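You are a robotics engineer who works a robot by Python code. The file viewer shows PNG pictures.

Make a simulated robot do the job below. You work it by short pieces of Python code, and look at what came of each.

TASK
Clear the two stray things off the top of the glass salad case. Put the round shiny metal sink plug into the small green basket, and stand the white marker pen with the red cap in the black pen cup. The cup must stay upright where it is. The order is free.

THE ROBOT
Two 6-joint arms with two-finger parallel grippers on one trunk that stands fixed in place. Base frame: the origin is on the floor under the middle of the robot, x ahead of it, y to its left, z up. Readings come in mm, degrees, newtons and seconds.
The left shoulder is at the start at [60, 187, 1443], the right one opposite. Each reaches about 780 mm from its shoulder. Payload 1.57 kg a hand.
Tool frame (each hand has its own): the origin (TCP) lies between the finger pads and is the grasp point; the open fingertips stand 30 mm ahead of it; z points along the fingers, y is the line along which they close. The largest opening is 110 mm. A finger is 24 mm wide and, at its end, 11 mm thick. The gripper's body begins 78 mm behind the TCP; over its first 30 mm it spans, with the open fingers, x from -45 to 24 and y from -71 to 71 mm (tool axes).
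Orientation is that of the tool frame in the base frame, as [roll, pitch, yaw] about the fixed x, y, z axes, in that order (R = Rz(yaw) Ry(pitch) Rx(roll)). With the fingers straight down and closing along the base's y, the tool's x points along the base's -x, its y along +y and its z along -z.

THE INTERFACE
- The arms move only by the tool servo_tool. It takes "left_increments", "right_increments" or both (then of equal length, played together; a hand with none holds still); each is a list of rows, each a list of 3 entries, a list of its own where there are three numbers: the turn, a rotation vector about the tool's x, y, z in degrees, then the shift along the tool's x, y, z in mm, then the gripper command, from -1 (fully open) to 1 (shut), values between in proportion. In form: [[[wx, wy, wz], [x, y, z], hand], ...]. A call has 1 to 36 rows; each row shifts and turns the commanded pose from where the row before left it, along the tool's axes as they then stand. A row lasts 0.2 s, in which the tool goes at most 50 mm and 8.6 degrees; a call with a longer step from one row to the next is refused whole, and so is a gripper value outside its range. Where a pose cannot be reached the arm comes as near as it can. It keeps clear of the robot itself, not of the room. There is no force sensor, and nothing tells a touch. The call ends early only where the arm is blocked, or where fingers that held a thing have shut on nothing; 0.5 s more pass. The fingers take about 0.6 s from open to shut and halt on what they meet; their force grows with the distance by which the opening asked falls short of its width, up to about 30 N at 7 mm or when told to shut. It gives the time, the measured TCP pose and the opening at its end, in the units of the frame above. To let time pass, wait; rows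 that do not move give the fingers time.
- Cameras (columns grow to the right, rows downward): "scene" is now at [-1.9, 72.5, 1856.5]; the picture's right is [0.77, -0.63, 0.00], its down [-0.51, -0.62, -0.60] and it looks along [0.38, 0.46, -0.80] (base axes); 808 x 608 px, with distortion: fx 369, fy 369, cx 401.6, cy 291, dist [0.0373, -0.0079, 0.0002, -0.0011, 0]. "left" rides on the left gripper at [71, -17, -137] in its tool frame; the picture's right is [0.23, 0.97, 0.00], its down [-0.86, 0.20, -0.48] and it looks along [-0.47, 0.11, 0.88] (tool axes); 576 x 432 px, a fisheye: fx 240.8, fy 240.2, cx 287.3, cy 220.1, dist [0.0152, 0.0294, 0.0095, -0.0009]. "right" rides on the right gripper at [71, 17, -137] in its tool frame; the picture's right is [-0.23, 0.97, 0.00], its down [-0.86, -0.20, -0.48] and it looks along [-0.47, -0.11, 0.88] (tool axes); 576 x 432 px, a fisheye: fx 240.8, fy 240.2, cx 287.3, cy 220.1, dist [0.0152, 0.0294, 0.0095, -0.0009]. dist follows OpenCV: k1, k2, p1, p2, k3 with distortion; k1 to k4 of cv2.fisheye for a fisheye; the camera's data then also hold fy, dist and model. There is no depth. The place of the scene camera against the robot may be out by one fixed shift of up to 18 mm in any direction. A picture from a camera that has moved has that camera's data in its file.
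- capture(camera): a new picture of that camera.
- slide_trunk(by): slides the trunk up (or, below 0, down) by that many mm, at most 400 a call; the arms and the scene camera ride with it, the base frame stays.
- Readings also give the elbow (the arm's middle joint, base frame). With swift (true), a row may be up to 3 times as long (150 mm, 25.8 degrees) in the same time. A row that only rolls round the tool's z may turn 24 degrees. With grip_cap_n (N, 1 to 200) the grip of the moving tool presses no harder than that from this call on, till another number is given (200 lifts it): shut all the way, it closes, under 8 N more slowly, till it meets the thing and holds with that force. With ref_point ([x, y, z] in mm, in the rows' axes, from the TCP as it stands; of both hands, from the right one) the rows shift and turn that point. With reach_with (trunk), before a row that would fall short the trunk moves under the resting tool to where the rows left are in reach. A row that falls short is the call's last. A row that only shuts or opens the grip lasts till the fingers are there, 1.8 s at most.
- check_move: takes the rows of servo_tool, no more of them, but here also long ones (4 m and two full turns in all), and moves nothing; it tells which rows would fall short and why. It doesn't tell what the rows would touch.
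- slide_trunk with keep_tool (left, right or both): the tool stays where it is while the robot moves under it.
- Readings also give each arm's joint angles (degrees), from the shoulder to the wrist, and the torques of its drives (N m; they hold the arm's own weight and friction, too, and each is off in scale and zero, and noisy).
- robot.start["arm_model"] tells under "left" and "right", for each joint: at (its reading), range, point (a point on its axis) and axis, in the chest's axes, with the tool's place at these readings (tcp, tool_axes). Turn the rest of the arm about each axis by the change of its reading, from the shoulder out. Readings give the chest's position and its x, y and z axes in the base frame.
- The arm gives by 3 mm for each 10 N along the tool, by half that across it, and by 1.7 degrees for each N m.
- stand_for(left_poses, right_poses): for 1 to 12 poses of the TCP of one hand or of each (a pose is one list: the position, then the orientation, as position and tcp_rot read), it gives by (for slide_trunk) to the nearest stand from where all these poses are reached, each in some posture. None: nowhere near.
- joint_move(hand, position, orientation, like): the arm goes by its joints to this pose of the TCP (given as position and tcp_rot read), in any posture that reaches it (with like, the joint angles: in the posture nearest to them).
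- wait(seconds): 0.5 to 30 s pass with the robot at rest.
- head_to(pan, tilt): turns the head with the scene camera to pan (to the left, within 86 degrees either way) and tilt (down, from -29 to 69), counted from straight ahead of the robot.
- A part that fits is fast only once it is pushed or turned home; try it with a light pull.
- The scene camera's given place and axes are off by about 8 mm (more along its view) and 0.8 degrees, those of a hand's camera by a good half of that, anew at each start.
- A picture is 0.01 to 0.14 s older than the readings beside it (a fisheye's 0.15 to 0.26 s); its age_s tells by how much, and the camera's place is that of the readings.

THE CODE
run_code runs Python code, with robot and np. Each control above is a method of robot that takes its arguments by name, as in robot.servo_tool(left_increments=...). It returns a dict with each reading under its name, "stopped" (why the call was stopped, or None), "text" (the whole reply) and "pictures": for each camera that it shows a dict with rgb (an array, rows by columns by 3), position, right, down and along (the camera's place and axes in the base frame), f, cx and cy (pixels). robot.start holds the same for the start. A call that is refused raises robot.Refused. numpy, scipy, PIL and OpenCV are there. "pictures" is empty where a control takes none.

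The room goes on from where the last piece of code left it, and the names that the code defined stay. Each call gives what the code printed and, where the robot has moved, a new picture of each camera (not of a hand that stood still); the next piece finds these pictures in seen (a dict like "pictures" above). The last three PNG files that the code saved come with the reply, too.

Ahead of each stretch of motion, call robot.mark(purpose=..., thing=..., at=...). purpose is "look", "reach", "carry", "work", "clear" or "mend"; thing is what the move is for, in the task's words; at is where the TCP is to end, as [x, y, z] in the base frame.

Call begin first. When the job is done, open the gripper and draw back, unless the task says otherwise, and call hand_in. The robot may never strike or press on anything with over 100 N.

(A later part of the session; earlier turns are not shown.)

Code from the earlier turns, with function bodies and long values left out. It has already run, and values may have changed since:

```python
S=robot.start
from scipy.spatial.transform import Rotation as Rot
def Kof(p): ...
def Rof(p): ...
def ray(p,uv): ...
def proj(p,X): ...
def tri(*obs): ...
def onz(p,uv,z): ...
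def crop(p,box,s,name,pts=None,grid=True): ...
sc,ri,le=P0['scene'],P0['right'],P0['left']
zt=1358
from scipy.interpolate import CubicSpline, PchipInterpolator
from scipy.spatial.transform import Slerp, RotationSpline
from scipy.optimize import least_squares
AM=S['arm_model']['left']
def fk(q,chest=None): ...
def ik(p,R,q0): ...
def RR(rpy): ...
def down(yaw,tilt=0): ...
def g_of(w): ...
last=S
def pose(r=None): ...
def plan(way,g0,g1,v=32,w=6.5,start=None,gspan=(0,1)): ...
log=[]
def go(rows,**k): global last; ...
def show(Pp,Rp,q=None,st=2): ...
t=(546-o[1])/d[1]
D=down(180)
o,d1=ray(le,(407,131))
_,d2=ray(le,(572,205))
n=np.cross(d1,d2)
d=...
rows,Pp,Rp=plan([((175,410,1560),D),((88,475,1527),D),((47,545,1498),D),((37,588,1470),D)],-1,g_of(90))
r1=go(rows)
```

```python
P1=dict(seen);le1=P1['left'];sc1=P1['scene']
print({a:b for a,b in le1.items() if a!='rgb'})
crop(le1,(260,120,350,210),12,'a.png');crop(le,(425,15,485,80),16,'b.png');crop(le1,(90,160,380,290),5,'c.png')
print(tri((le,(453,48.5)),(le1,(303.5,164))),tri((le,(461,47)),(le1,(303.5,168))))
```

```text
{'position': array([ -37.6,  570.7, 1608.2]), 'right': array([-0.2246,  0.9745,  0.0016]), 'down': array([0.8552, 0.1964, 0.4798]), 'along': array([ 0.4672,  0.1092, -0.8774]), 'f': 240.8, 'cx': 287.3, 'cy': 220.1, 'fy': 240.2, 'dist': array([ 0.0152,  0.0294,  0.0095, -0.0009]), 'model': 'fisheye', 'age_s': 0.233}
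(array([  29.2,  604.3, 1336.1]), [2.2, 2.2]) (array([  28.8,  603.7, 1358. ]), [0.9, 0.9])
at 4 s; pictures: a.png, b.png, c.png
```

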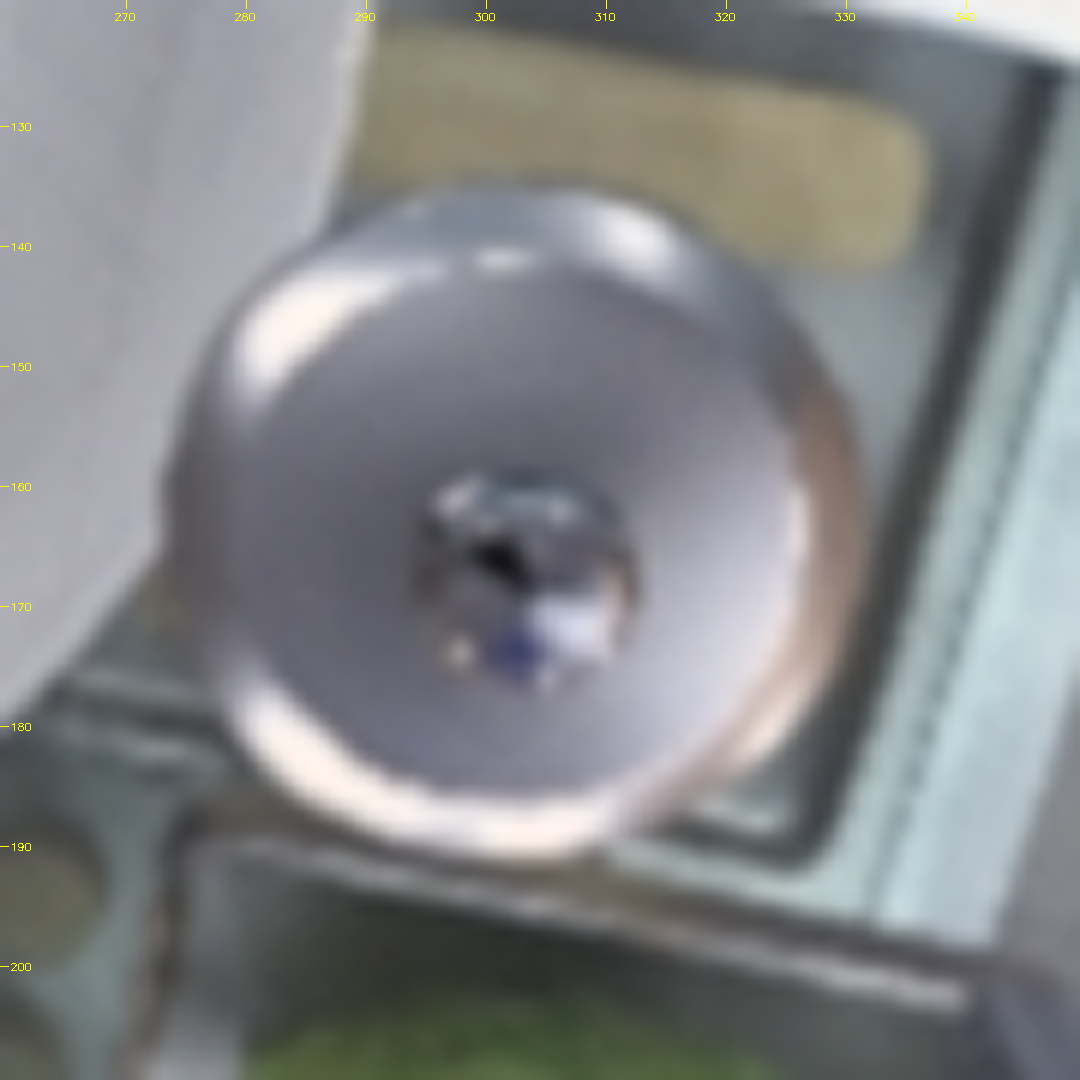

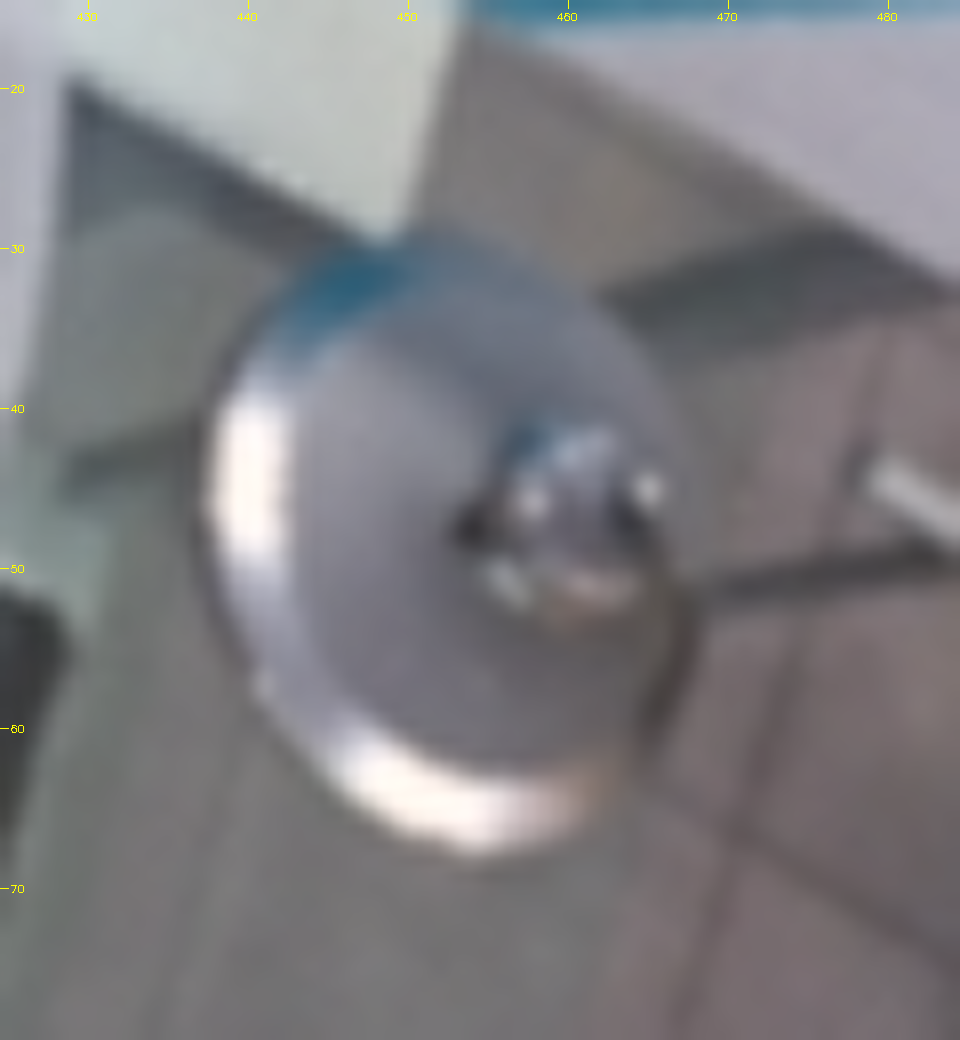

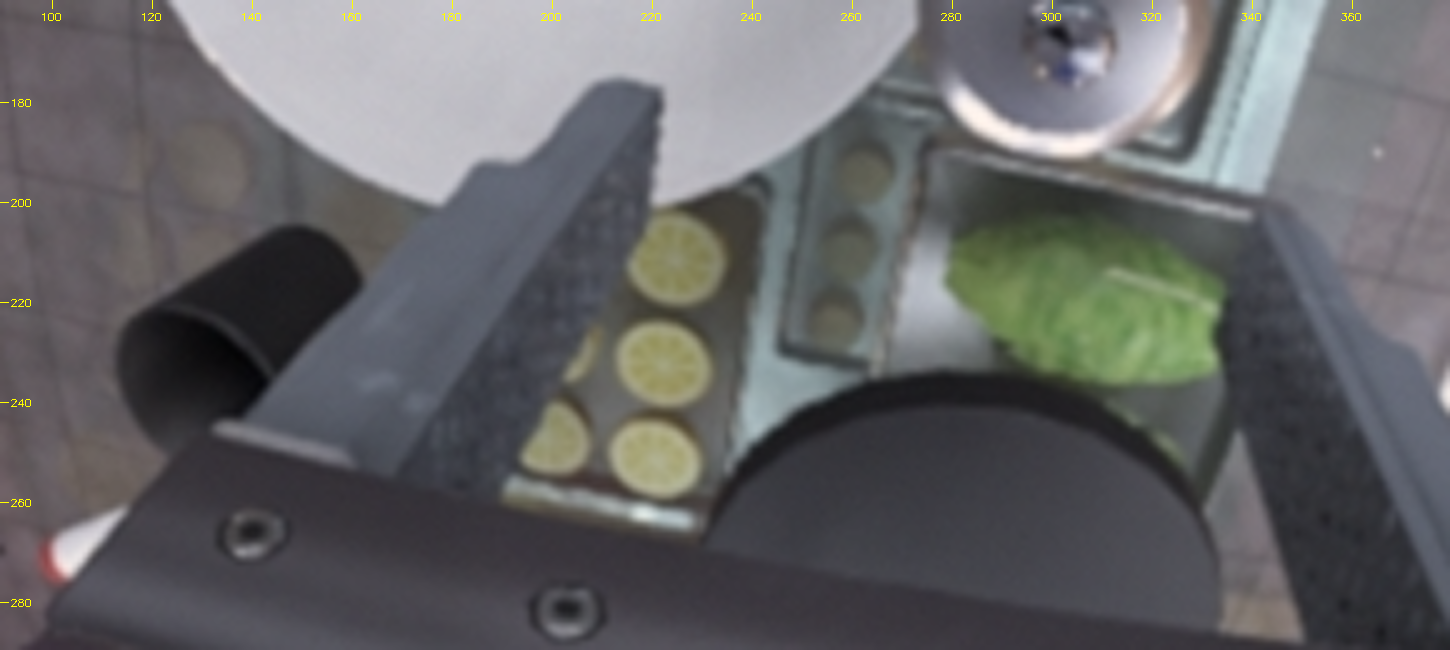

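```python
crop(le1,(60,0,300,150),6,'a.png');crop(le1,(380,30,576,260),5,'b.png');crop(sc1,(350,200,530,380),7,'c.png')
def toolpts(r,pts):
    p,R=pose(r);return np.array(pts,float)@R.T+p
for r,p,w in ((S,le,55),(r1,le1,45)):
    print(proj(p,toolpts(r,[(x,s*w,30) for s in (-1,1) for x in (12,6,0,-6,-12)])).round(1).tolist())
```

```text
[[219.0, 173.6], [218.1, 181.1], [217.2, 188.4], [216.4, 195.5], [215.7, 202.4], [359.6, 204.2], [357.0, 210.8], [354.5, 217.3], [352.0, 223.6], [349.5, 229.8]]
[[230.6, 174.3], [229.5, 181.8], [228.5, 189.1], [227.6, 196.2], [226.7, 203.1], [346.9, 199.5], [344.5, 206.3], [342.0, 212.9], [339.6, 219.4], [337.2, 225.7]]
at 4 s; pictures: a.png, b.png, c.png
```

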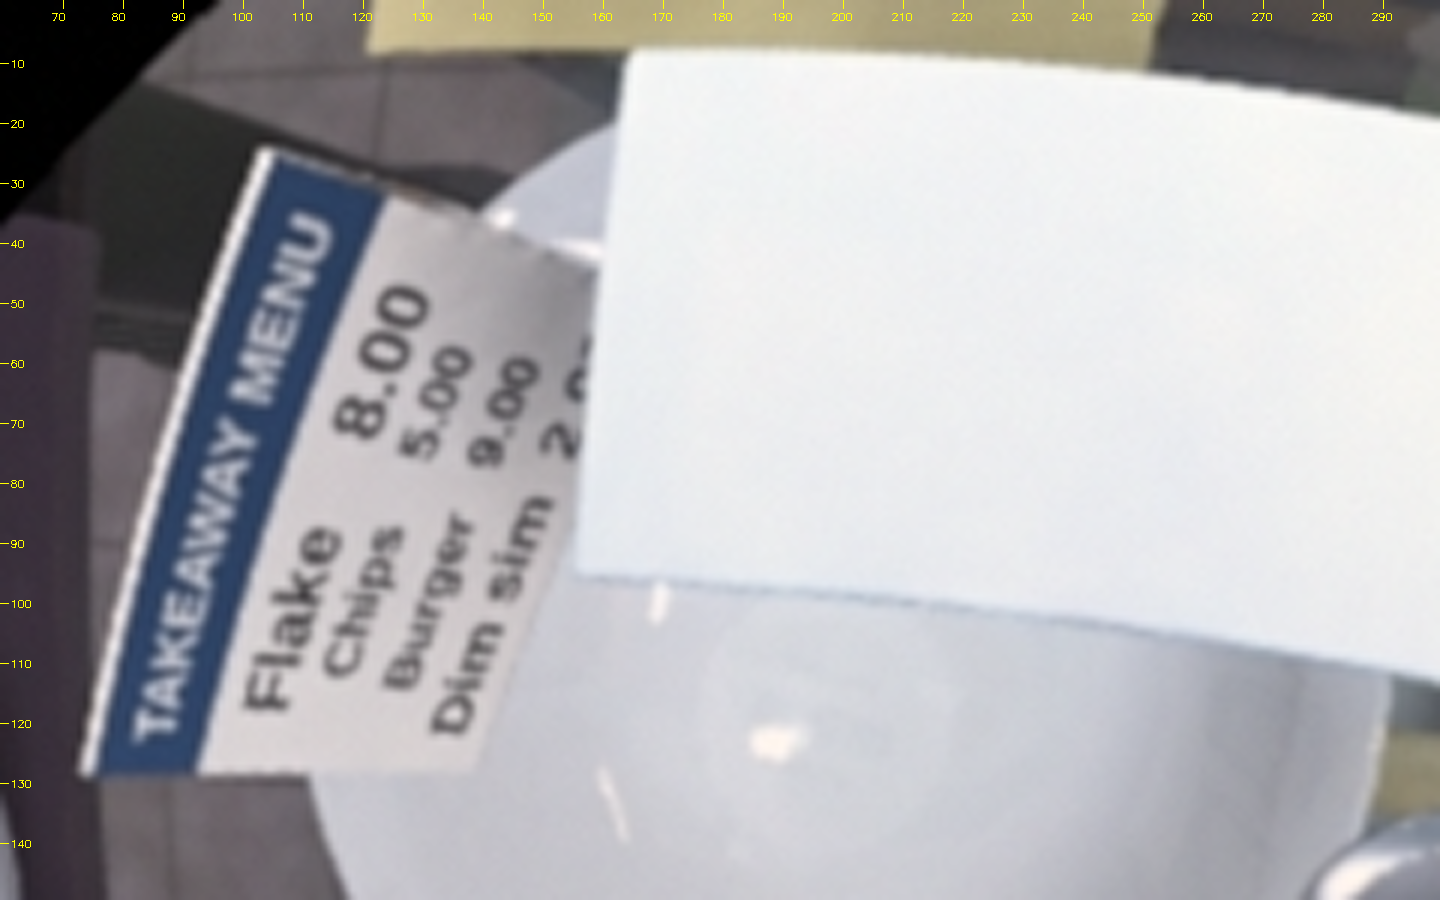

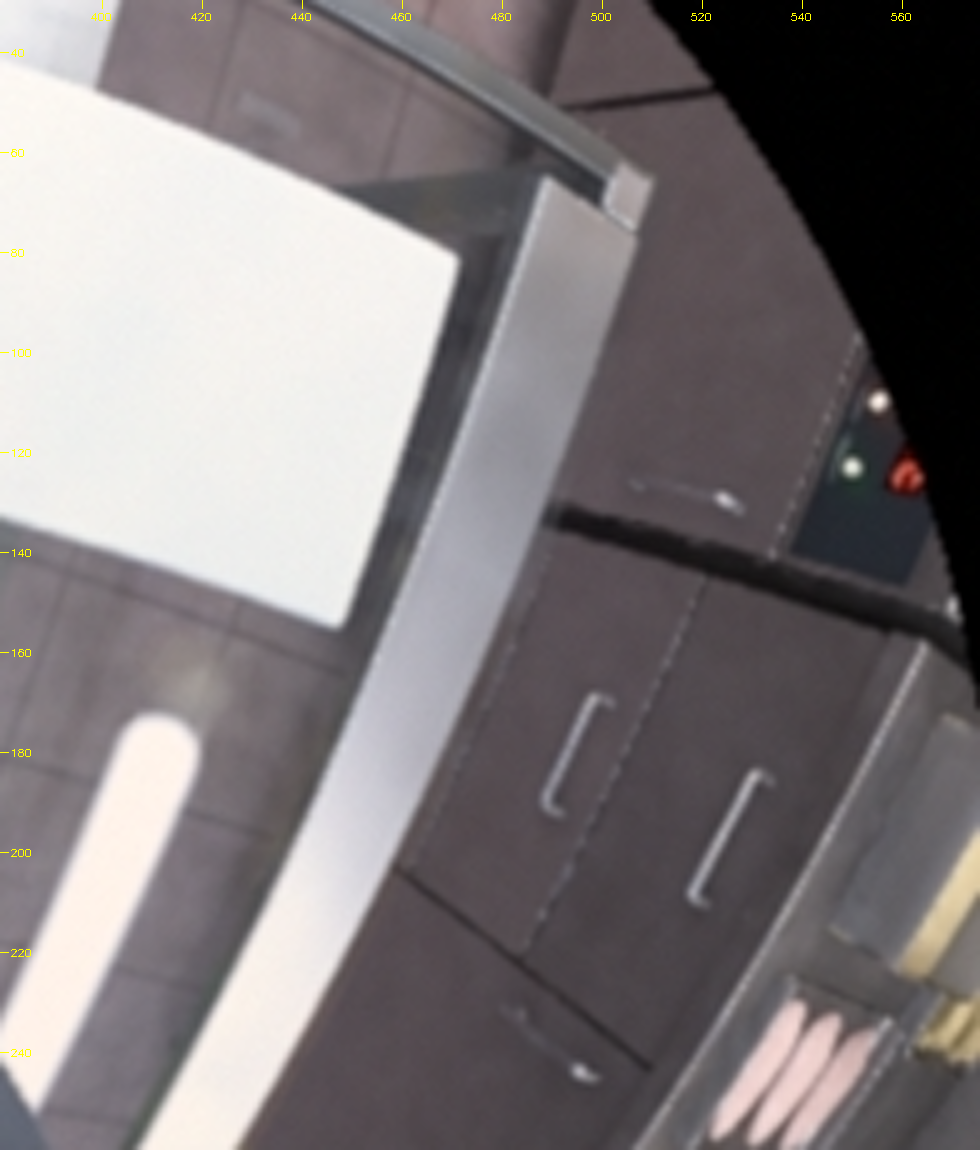

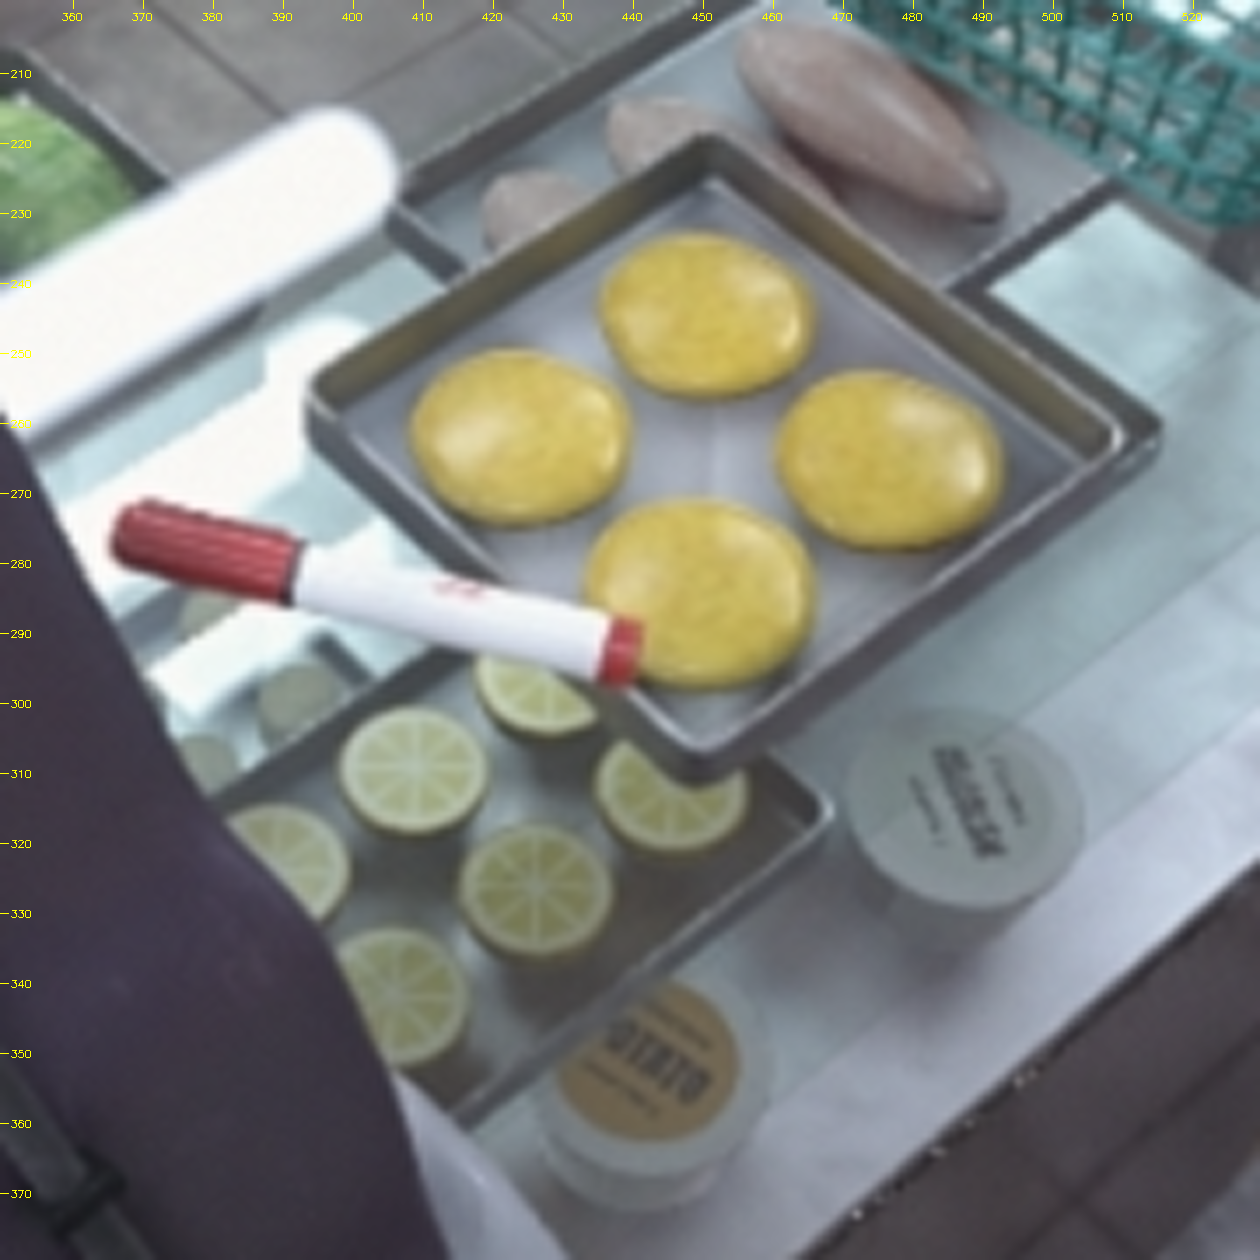

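```python
crop(le,(180,80,380,260),7,'a.png');crop(ri,(350,60,576,300),5,'b.png');crop(sc1,(410,40,600,240),6,'c.png')
```

```text
at 4 s; pictures: a.png, b.png, c.png
```

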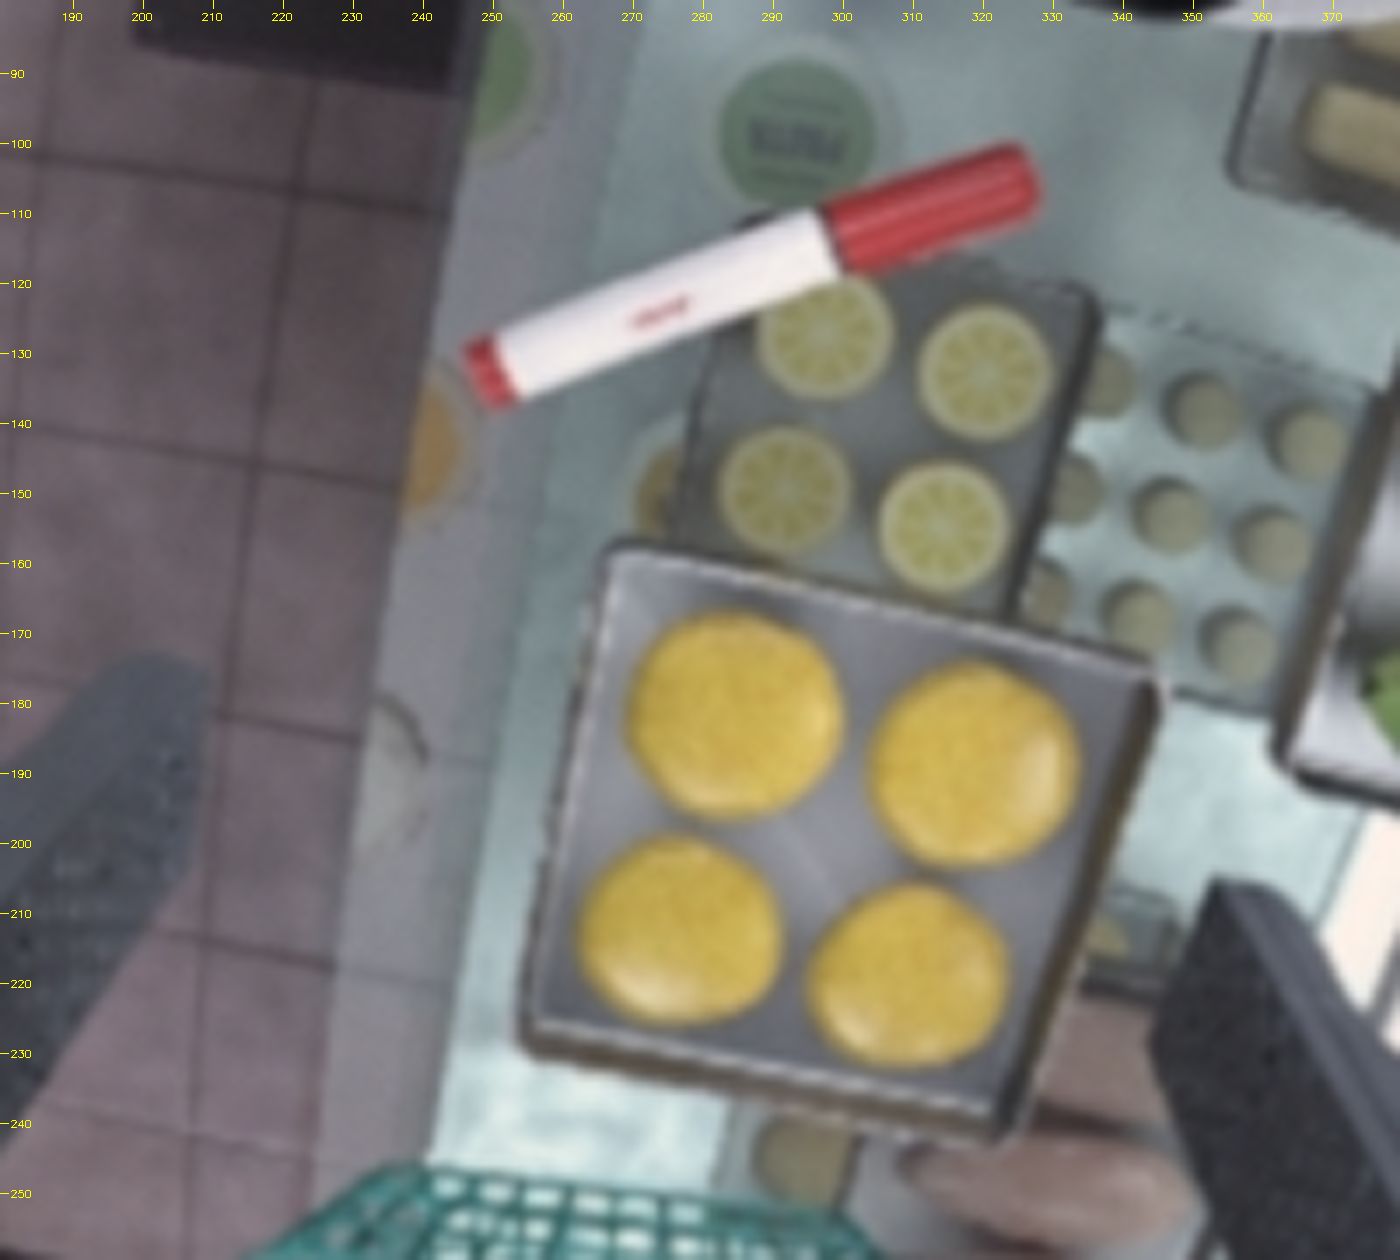

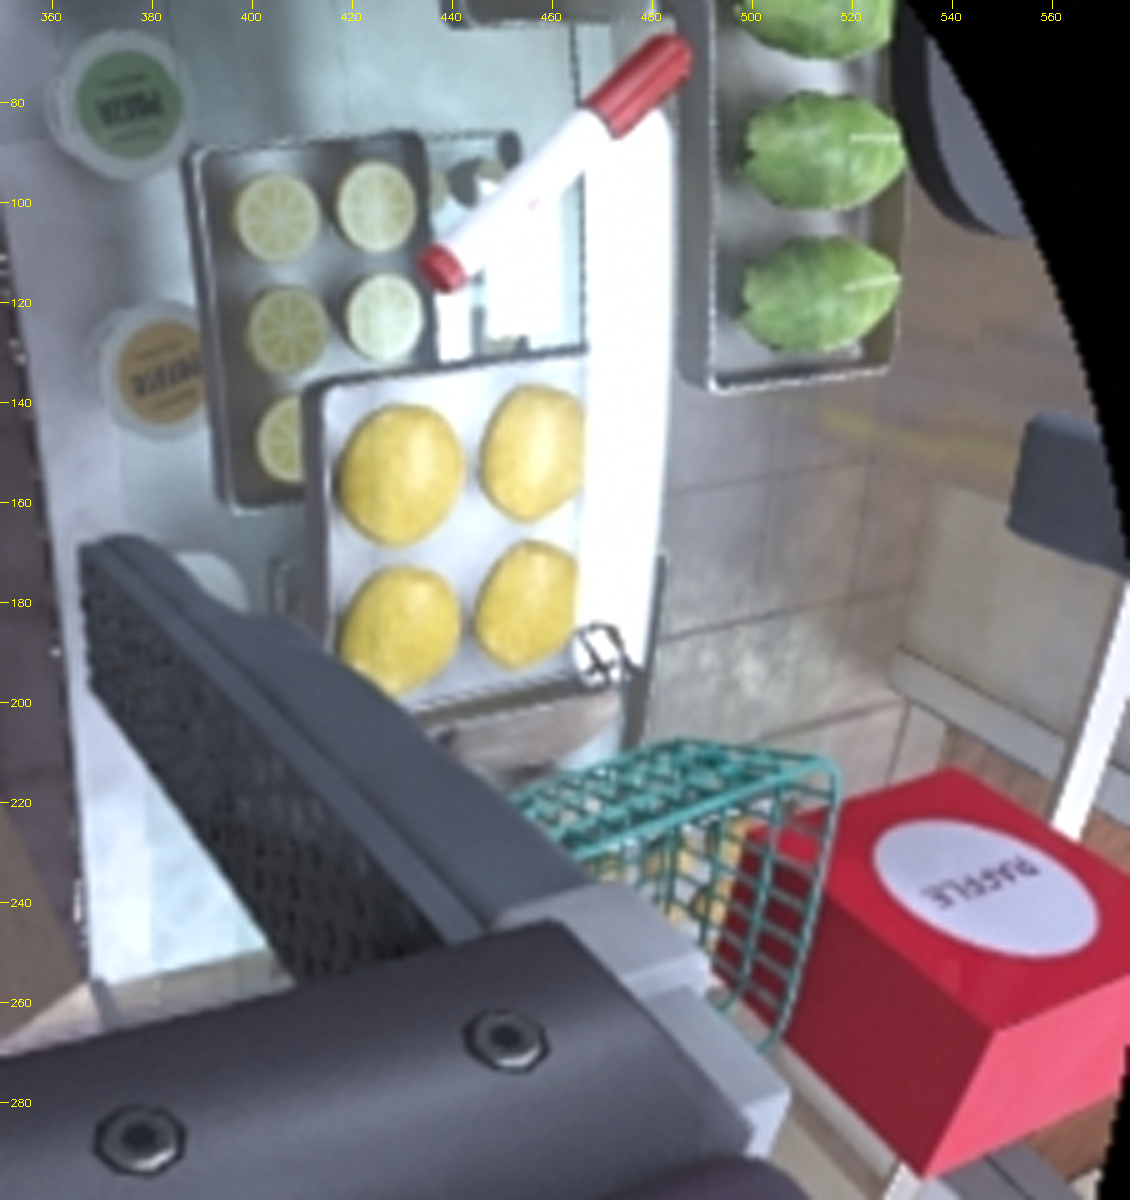

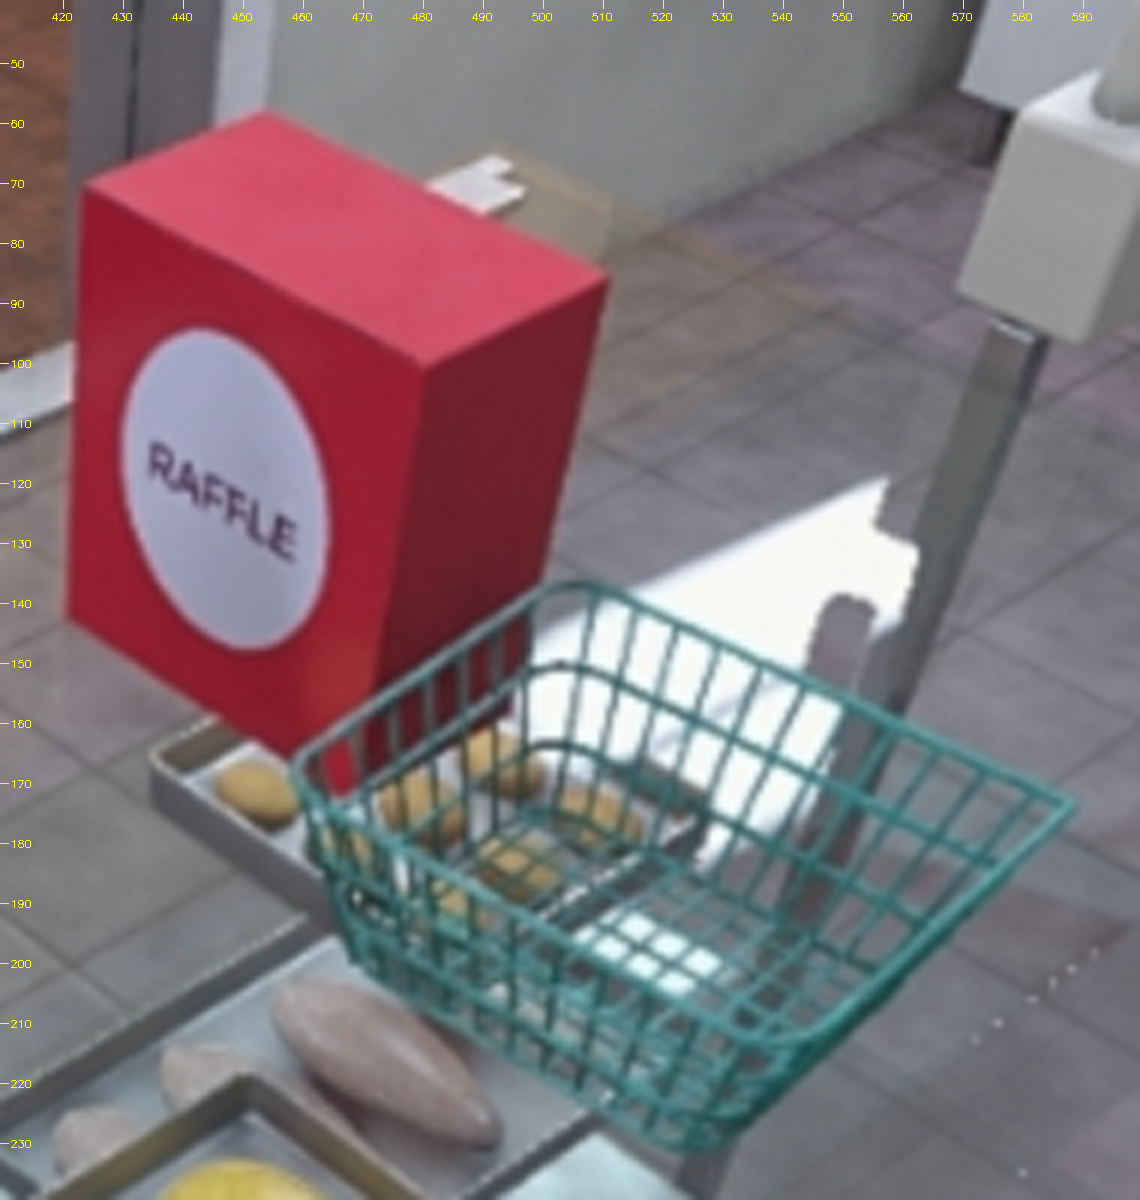

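```python
views={'le':(le,'L'),'le1':(le1,'L'),'ri':(ri,'R'),'sc':(sc,'S'),'sc1':(sc1,'S')}
OBS={
'A':dict(le=(297.5,127.2),ri=(404.9,102.7),sc1=(405.9,341.6)),
'B':dict(le=(320.2,132.6),ri=(424.9,100.7),sc1=(389.1,323.2),le1=(224.7,210.9)),
'C':dict(le=(291.6,149.6),ri=(407.1,125.3),sc1=(426.1,326.4)),
'D':dict(le=(314.2,154.8),ri=(426.5,122.9),sc1=(408.5,309.4),le1=(222.1,231.9)),
'E':dict(ri=(408.7,147.1),sc1=(445.4,312.4),le1=(199.3,246.9)),
'F':dict(sc1=(427.5,296.4),le1=(220.5,250.9)),
'b1':dict(le=(284.4,181.5),ri=(429.7,154.5),sc1=(449.5,284.2)),
'b2':dict(le=(318.5,188.8),ri=(456.5,149.9),sc1=(423.9,261.9)),
'b3':dict(le=(276.6,212.5),ri=(429.5,185.5),sc1=(476.5,265.2)),
'b4':dict(le=(309.2,219.1),ri=(455.1,180.3),sc1=(450.5,244.5)),
'pasta':dict(le=(293.2,98.6),ri=(375.3,80.3)),
'tail':dict(le=(249.4,132.5),ri=(438.1,112.9),sc1=(438.2,292.5),le1=(101.5,271)),
'cap':dict(le=(313.1,109.5),ri=(477.1,76.5),sc1=(378.6,278.2)),
'r1':dict(ri=(548.9,266.1),sc1=(480.5,101)),'r2':dict(ri=(534.7,295.1),sc1=(511.2,85.3)),'r3bot':dict(ri=(539.7,212.9),sc1=(420.3,142.3)),
'x1':dict(le1=(155.3,94.8),sc=(216,307.3)),'x2':dict(le1=(164.3,7.7),sc=(164.8,337.8)),'x3':dict(le1=(448.1,155.3),sc=(146.5,213)),'x4':dict(le1=(471.7,81.1),sc=(100.8,232.8)),
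'm1':dict(le1=(74,128.8),sc=(266,333)),'m2':dict(le1=(103.7,24.2),sc=(187.8,355.5)),'plate':dict(le1=(120.7,8.8),sc=(199.8,421)),
'post':dict(le1=(505.1,68.5),sc=(72,247.5)),'rail':dict(le1=(488.1,64.9),sc=(82.3,254.8)),
'lg':dict(le1=(549.9,122.9),sc=(56.8,233.8)),'lo':dict(le1=(555.3,109.7),sc=(36.8,242)),
'h1':dict(le=(551.3,147.1),le1=(530.7,184.1),sc=(133,192.8)),'h2':dict(le=(541.1,170.1),le1=(517.9,209.5),sc=(166,180)),
'h3':dict(le=(519.5,138.1),le1=(498.9,168.7)),'h4':dict(le=(511.7,157.7),le1=(488.7,190.3),sc=(191,219.8)),
'knob':dict(le=(461.1,46.7),le1=(303.5,167.8),sc=(223.8,255.9)),'disc':dict(le=(452.5,48.8),le1=(302.3,162.8),sc=(227.8,263.2)),
}
FING=[('le',S,-1,(209.5,174.9)),('le',S,1,(353.1,205.2)),('le1',r1,-1,(221.9,177.0)),('le1',r1,1,(341.1,199.5))]
def corr(p,c):
    q=dict(p);R=Rof(p);U,_,Vt=np.linalg.svd(R);R=U@Vt
    q['position']=np.array(p['position'])+R@c[:3];R2=R@Rot.from_rotvec(np.radians(c[3:6])).as_matrix()
    q['right'],q['down'],q['along']=R2.T;return q
def BA(usef=True,pr=True):
    names=list(OBS);X0=np.array([tri(*[(views[v][0],uv) for v,uv in OBS[n].items()])[0] for n in names])
    def f(x,det=False):
        C={'L':x[:6],'R':x[6:12],'S':x[12:18]};X=x[20:].reshape(-1,3);V={k:corr(p,C[c]) for k,(p,c) in views.items()};r=[];dd={}
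        for n,Xi in zip(names,X):
            for v,uv in OBS[n].items(): e=proj(V[v],Xi)[0]-uv;r+=list(e/.6);dd.setdefault(n,[]).append(round(float(np.hypot(*e)),1))
        if usef:
            for v,rr,s,uv in FING:
                e=proj(V[v],toolpts(rr,[(x[18],s*(rr['left_width']/2+x[19]),30)]))[0]-uv;r+=list(e/1.);dd.setdefault('fing',[]).append(e.round(1))
        r+=list(x[:18]/np.array([4,4,5,.45,.45,.45]*2+[10,10,12,.8,.8,.8]));r+=[(x[18]-10.5)/1.5,x[19]/.8]
        return (dd,C,dict(zip(names,X)),V) if det else np.array(r)
    s=least_squares(f,np.r_[np.zeros(18),11,0,X0.ravel()],loss='soft_l1',f_scale=2,x_scale='jac')
    dd,C,X,V=f(s.x,True);sd=np.sqrt(np.diag(np.linalg.inv(s.jac.T@s.jac)))
    if pr:
        print({k:v.round(2) for k,v in C.items()},s.x[18:20],sd[:6].round(2),dd.get('fing'))
        for i,n in enumerate(names): print(n,X[n].round(1),sd[20+3*i:23+3*i].round(1),dd[n])
    return C,X,V
C,X,V=BA(False,False);print(C,X['disc'],X['tail'])
C,X,V=BA()
```

```text
{'L': array([ 4.58850761,  0.88331108, -4.04275029,  0.15900994,  0.09450866,  0.42891741]), 'R': array([-1.84968176,  0.99024833,  7.23724599, -0.07865295,  0.12203503,  0.10926028]), 'S': array([  1.27480808,   7.78356686, -13.00599723,  -0.71704734,  -0.08413731,   0.87937038])} [  26.10080858  609.26458029 1341.81350984] [ 270.18890483  308.12990048 1351.16964017]
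{'L': array([5.32, 0.7 , 0.77, 0.16, 0.06, 0.44]), 'R': array([-0.71,  0.62, 11.35, -0.08,  0.1 ,  0.1 ]), 'S': array([ 1.8 ,  8.6 , -8.65, -0.73, -0.05,  0.89])} [10.73495633  0.65612283] [0.94 1.46 2.66 0.26 0.24 0.11] [array([0.8, 0.5]), array([ 0.2, -0.3]), array([-0.2, -1. ]), array([-0.7,  0.8])]
A [ 279.3  403.6 1026.9] [3.2 2.9 6.1] [0.2, 0.3, 0.3]
B [ 279.8  473.6 1025.6] [3.  2.5 4. ] [0.4, 0.2, 0.7, 0.4]
C [ 348.3  402.8 1028.3] [3.4 3.  6.3] [0.1, 0.1, 0.1]
D [ 348.6  473.2 1026.3] [3.1 2.6 4. ] [0.2, 0.2, 0.2, 0.1]
E [ 419.7  404.5 1023.8] [3.5 2.8 4.2] [0.1, 0.3, 0.4]
F [ 417.3  473.1 1025.7] [3.9 2.9 4.7] [0.2, 0.3]
b1 [ 404.2  393.9 1171.5] [3.2 2.5 5. ] [0.3, 0.2, 0.1]
b2 [ 403.3  481.8 1172.6] [3.2 3.  5.4] [0.2, 0.2, 0.3]
b3 [ 491.6  392.  1174.3] [3.8 2.7 5.4] [0.4, 0.1, 0.3]
b4 [ 492.1  481.  1173.4] [4.  3.2 5.8] [0.3, 0.2, 0.3]
pasta [199.2 377.  868.8] [ 3.7  3.6 11.2] [0.3, 0.3]
tail [ 272.1  309.  1346.9] [2.1 1.3 2.8] [0.4, 0.2, 0.2, 0.2]
cap [ 213.9  399.9 1346. ] [2.1 1.4 3.4] [0.4, 0.2, 0.3]
r1 [ 548.4  505.2 1503.7] [7.5 6.6 5.4] [0.4, 0.4]
r2 [ 626.9  500.2 1508. ] [10.1  7.7  6.2] [0.2, 0.1]
r3bot [ 557.3  676.6 1334.1] [8.3 9.9 8.1] [0.2, 0.2]
x1 [ -26.5  466.3 1410.4] [1.8 0.9 2.8] [0.2, 0.4]
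x2 [ -99.7  463.5 1410.2] [1.8 0.9 2.9] [0.3, 0.4]
x3 [ -34.9  735.4 1409.4] [1.8 2.9 4.2] [0.0, 0.0]
x4 [-108.3  731.2 1411.2] [2.1 2.9 4.3] [0.1, 0.2]
m1 [   9.   377.  1416.6] [1.8 1.1 2.7] [0.5, 0.6]
m2 [ -84.6  411.4 1417.4] [1.8 1.  2.8] [0.0, 0.1]
plate [-122.4  365.2 1338.3] [2.  1.1 3. ] [0.6, 0.6]
post [-177.5  842.3 1331.7] [2.7 4.5 5.3] [0.0, 0.0]
rail [-168.9  813.6 1329.4] [2.5 3.8 5. ] [0.2, 0.2]
lg [-384.8 1794.   770.3] [14.7 56.5 38.2] [0.2, 0.1]
lo [-456.9 1803.5  763.9] [15.  48.8 33.3] [0.0, 0.0]
h1 [ -70.3 1783.8  819.9] [ 4.2 24.1 16.7] [0.1, 0.1, 0.1]
h2 [  68.9 1793.3  815.1] [ 4.2 24.7 17. ] [0.1, 0.6, 0.6]
h3 [ -72.6 1805.4  567.8] [ 5.7 31.2 26.8] [0.3, 0.3]
h4 [  64.9 1791.8  580.3] [ 4.6 25.7 21.3] [0.0, 0.1, 0.1]
knob [  28.   610.2 1359. ] [1.8 0.9 3. ] [0.4, 0.2, 0.4]
disc [  28.1  610.3 1337.4] [1.9 0.9 3.1] [0.6, 0.1, 0.5]
at 4 s; pictures: none, as the robot has not moved
```

```python
robot.mark(purpose='reach',thing='sink plug',at=[28,610,1382])
rows,Pp,Rp=plan([((28.5,609,1415),D),((28,610.3,1382),D)],g_of(90),g_of(42),v=22)
print(Pp.round(1))
r2=go(rows)
```

```text
[[  35.3  587.2 1471.2]
 [  33.9  591.8 1463.8]
 [  31.4  599.8 1448.6]
 [  29.2  607.  1428.2]
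 [  28.3  609.5 1407.3]
 [  28.   610.2 1390.5]
 [  28.   610.3 1382. ]]
{'stopped': None, 'time_s': 5.8, 'left_position': [28.5, 611.1, 1382.7], 'left_tcp_rot': [-179.8, 0.1, 179.9], 'left_width': 42.0, 'left_joint angles': [94.4, 30.3, 0.0, 77.8, 0.1, 72.1, -94.5], 'left_joint torques': [-0.77, -11.01, -0.26, -4.38, 0.04, 0.0, 0.0], 'chest position': [-0.6, 3.0, 1442.0]} []
at 6 s; pictures: scene, left
```

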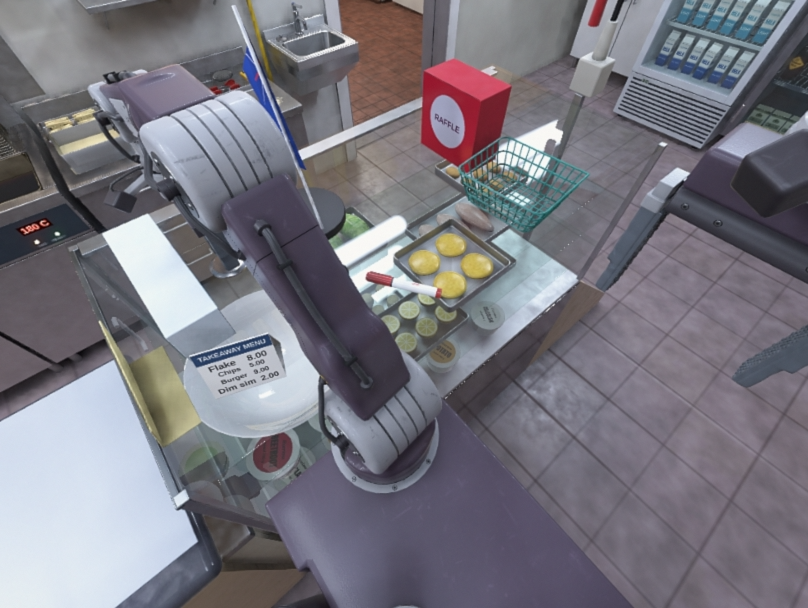

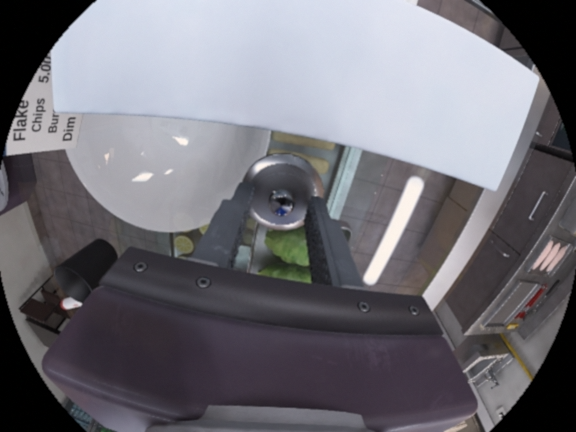

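```python
le2=seen['left'];sc2=seen['scene'];views['le2']=(le2,'L');v2=corr(le2,C['L'])
def circ(c,r,n=36): a=np.linspace(0,2*np.pi,n,endpoint=False);return np.c_[c[0]+r*np.cos(a),c[1]+r*np.sin(a),np.full(n,c[2])]
crop(v2,(230,140,340,245),10,'a.png',np.r_[circ(X['disc'],34),circ(X['knob'],10),circ(X['disc']+[0,0,8],27)])
crop(v2,(30,90,160,330),5,'b.png',[X[k] for k in ('x1','tail','cap')])
print(proj(v2,[X[k] for k in ('x1','x3','x4','tail','knob','disc','B')]))
crop(v2,(440,50,576,260),5,'c.png',[X[k] for k in ('x3','x4','h1','h2')])
```

```text
[[ 48.74402826 109.78072698]
 [495.7319067  190.7258811 ]
 [540.68985529  74.58792304]
 [ 62.29345346 303.86320526]
 [277.70630689 202.68403761]
 [278.81681619 191.89722253]
 [207.74563692 227.17914451]]
at 6 s; pictures: a.png, b.png, c.png
```

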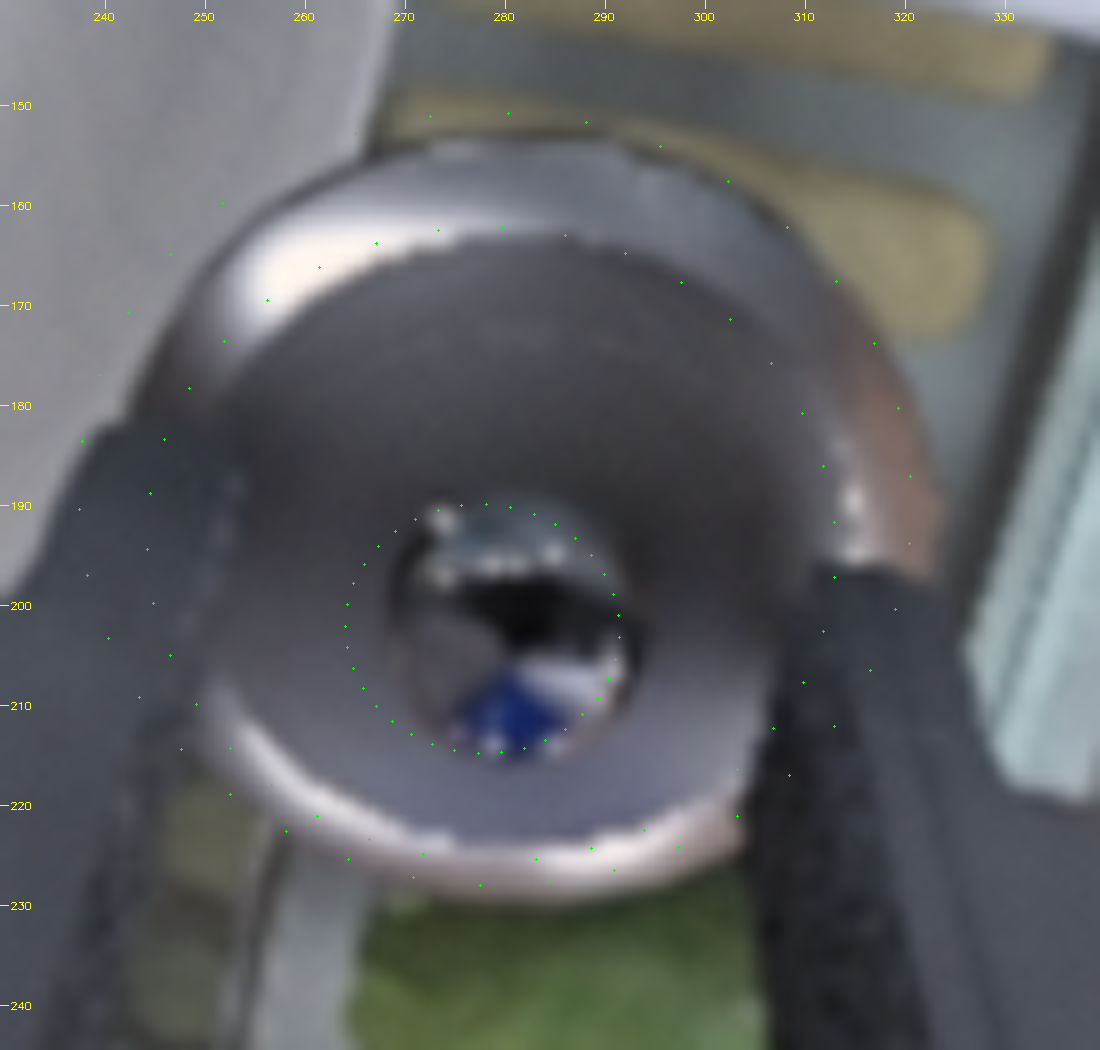

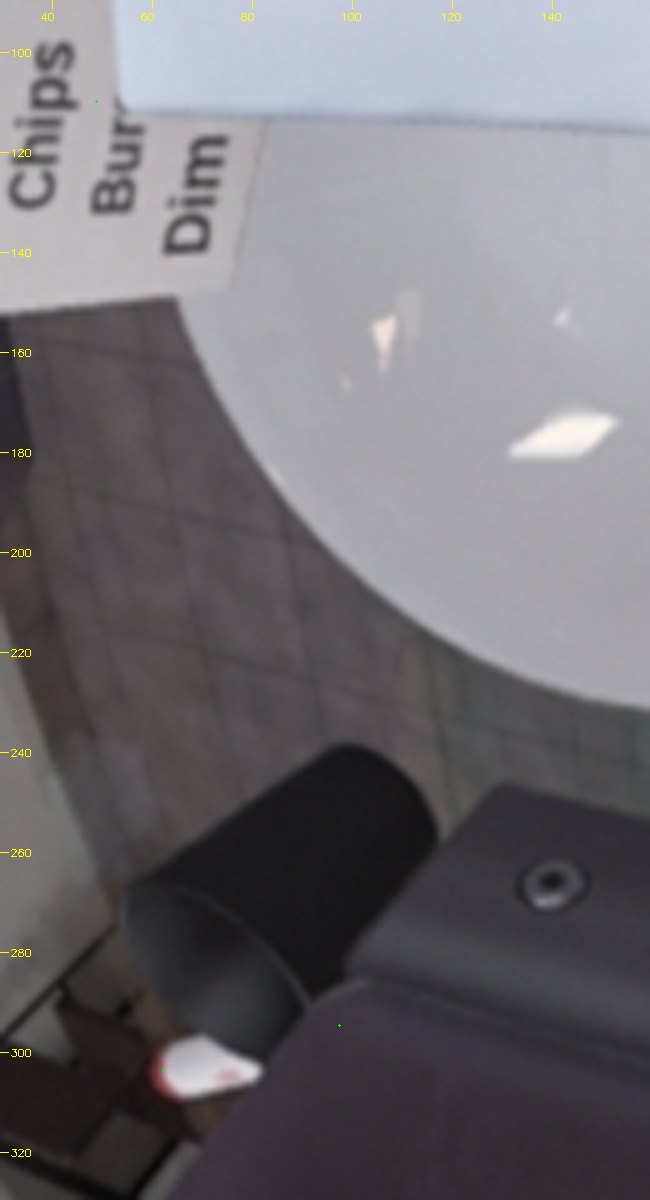

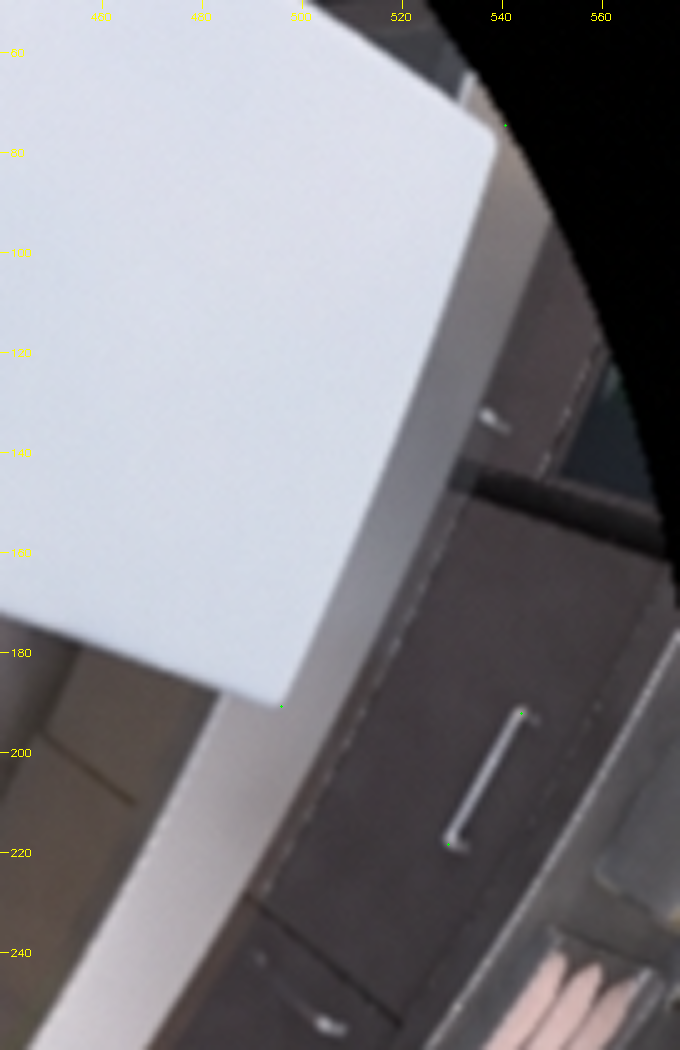

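```python
for k,uv in dict(x1=(53.2,111.5),x3=(496,191),x4=(539,77),tail=(63,303.7),knob=(281,202.8),disc=(282.2,193),h1=(543.6,191.7),h2=(529.3,217.3)).items(): OBS[k]['le2']=uv
FING+=[('le2',r2,-1,(253.8,183.2)),('le2',r2,1,(311,195.3-1))][:0]
def BA(pr=True,only=None):
    names=list(OBS);vn=list(views);nv=len(vn);o=20+6*nv
    X0=np.array([tri(*[(views[v][0],uv) for v,uv in OBS[n].items()])[0] for n in names])
    idx={v:[i for i,n in enumerate(names) if v in OBS[n]] for v in vn};uvs={v:np.array([OBS[names[i]][v] for i in idx[v]]) for v in vn}
    def f(x,det=False):
        C={'L':x[:6],'R':x[6:12],'S':x[12:18]};E=x[20:o].reshape(-1,6);X=x[o:].reshape(-1,3)
        V={k:corr(views[k][0],C[views[k][1]]+E[i]) for i,k in enumerate(vn)};r=[];dd={}
        for v in vn:
            if not idx[v]: continue
            e=proj(V[v],X[idx[v]])-uvs[v];r+=list(e.ravel()/.6)
            if det:
                for i,ee in zip(idx[v],e): dd.setdefault(names[i],[]).append(round(float(np.hypot(*ee)),1))
        for v,rr,s,uv in FING:
            e=proj(corr(views[v][0],C['L']),toolpts(rr,[(x[18],s*(rr['left_width']/2+x[19]),30)]))[0]-uv;r+=list(e/1.2);dd.setdefault('fing',[]).append(e.round(1))
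        r+=list(x[:18]/np.array([4,4,5,.45,.45,.45]*2+[10,10,12,.8,.8,.8]));r+=[(x[18]-10.5)/1.5,x[19]/.8];r+=list((E/np.array([1,1,1,.1,.1,.1])).ravel())
        return (dd,C,dict(zip(names,X)),V,E) if det else np.array(r)
    s=least_squares(f,np.r_[np.zeros(18),11,0,np.zeros(6*nv),X0.ravel()],loss='soft_l1',f_scale=2,x_scale='jac')
    dd,C,X,V,E=f(s.x,True);sd=np.sqrt(np.diag(np.linalg.inv(s.jac.T@s.jac)))
    print({k:v.round(2) for k,v in C.items()},s.x[18:20],sd[:6].round(2),dd.get('fing'));print(dict(zip(vn,E.round(2))))
    for i,n in enumerate(names):
        if only is None or n in only: print(n,X[n].round(1),sd[o+3*i:o+3+3*i].round(1),dd[n])
    return C,X,V
C,X,V=BA(only=['knob','disc','tail','cap','plate','x1','x3','x4','post'])
for r,p in ((S,le),(r1,le1),(r2,le2)):
    pp,R=pose(r);print('cam in tool',R.T@(p['position']-pp))
print('knob in tool',pose()[1].T@(X['knob']-pose()[0]))
for h in (1400,1415,1430): print(h,[onz(V['sc1'],uv,h) for uv in [(459,168),(505,136.5),(588,173),(541,213)]])
print([onz(V['sc1'],uv,1338) for uv in [(525,230),(468,198),(500,175),(558,202)]])
print(tri((V['sc1'],(459,168)),(V['ri'],(515.5,212.5))))
```

```text
{'L': array([5.43, 0.25, 0.77, 0.  , 0.03, 0.4 ]), 'R': array([-1.05,  0.83, 10.44, -0.27,  0.11,  0.06]), 'S': array([  2.24,   9.12, -10.51,  -0.62,   0.02,   0.61])} [10.67811617  0.59561487] [1.01 1.48 2.71 0.26 0.25 0.19] [array([0.8, 0.5]), array([ 0.2, -0.3]), array([-0.1, -1.1]), array([-0.8,  0.8])]
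{'le': array([ 0.32,  0.08, -0.25, -0.06, -0.  ,  0.03]), 'le1': array([ 0.9 ,  0.23,  0.65,  0.06,  0.  , -0.05]), 'ri': array([-0.06,  0.05,  0.29, -0.01,  0.01,  0.  ]), 'sc': array([ 0.11,  0.02, -0.09,  0.04,  0.04,  0.  ]), 'sc1': array([-0.09,  0.07,  0.02, -0.05, -0.04,  0.01]), 'le2': array([-1.04, -0.27, -0.62,  0.  ,  0.  ,  0.02])}
tail [ 273.1  309.  1346.7] [2.3 1.5 3.1] [0.4, 0.4, 0.2, 0.2, 0.6]
cap [ 214.8  400.4 1344.9] [2.2 1.6 3.7] [0.5, 0.3, 0.3]
x1 [ -25.8  466.6 1408.7] [1.8 1.2 2.9] [0.5, 0.2, 0.2]
x3 [ -34.9  737.1 1407.6] [2.  2.8 3.7] [0.2, 0.1, 0.1]
x4 [-109.3  734.4 1407.1] [2.2 2.6 3.6] [0.2, 0.3, 0.2]
plate [-122.   364.6 1335.9] [2.2 1.7 3.3] [0.4, 0.4]
post [-178.9  845.9 1327.4] [3.  4.9 5.4] [0.0, 0.0]
knob [  28.5  611.5 1357. ] [1.9 1.1 3.1] [0.5, 0.3, 0.4, 0.2]
disc [  29.   611.9 1335.5] [2.  1.1 3.2] [0.6, 0.6, 0.4, 0.5]
cam in tool [  73.5         -17.63890895 -136.86942278]
cam in tool [  73.11009005  -16.62720931 -136.87260735]
cam in tool [  72.23466381  -15.90368281 -136.67159989]
knob in tool [ 0.03665395  0.52819532 25.74517577]
1400 [array([ 487.8,  483.9, 1400. ]), array([ 643. ,  498.3, 1400. ]), array([ 668.7,  307.2, 1400. ]), array([ 506.5,  294.1, 1400. ])]
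1415 [array([ 471.5,  470.1, 1415. ]), array([ 621.7,  484. , 1415. ]), array([ 646.5,  299.2, 1415. ]), array([ 489.6,  286.5, 1415. ])]
1430 [array([ 455.3,  456.3, 1430. ]), array([ 600.4,  469.8, 1430. ]), array([ 624.3,  291.2, 1430. ]), array([ 472.7,  278.9, 1430. ])]
[array([ 513. ,  314.8, 1338. ]), array([ 496.2,  454.5, 1338. ]), array([ 606.9,  463. , 1338. ]), array([ 630. ,  323.8, 1338. ])]
(array([ 470.9,  469.7, 1413.6]), [1.5, 1.5])
at 6 s; pictures: none, as the robot has not moved
```

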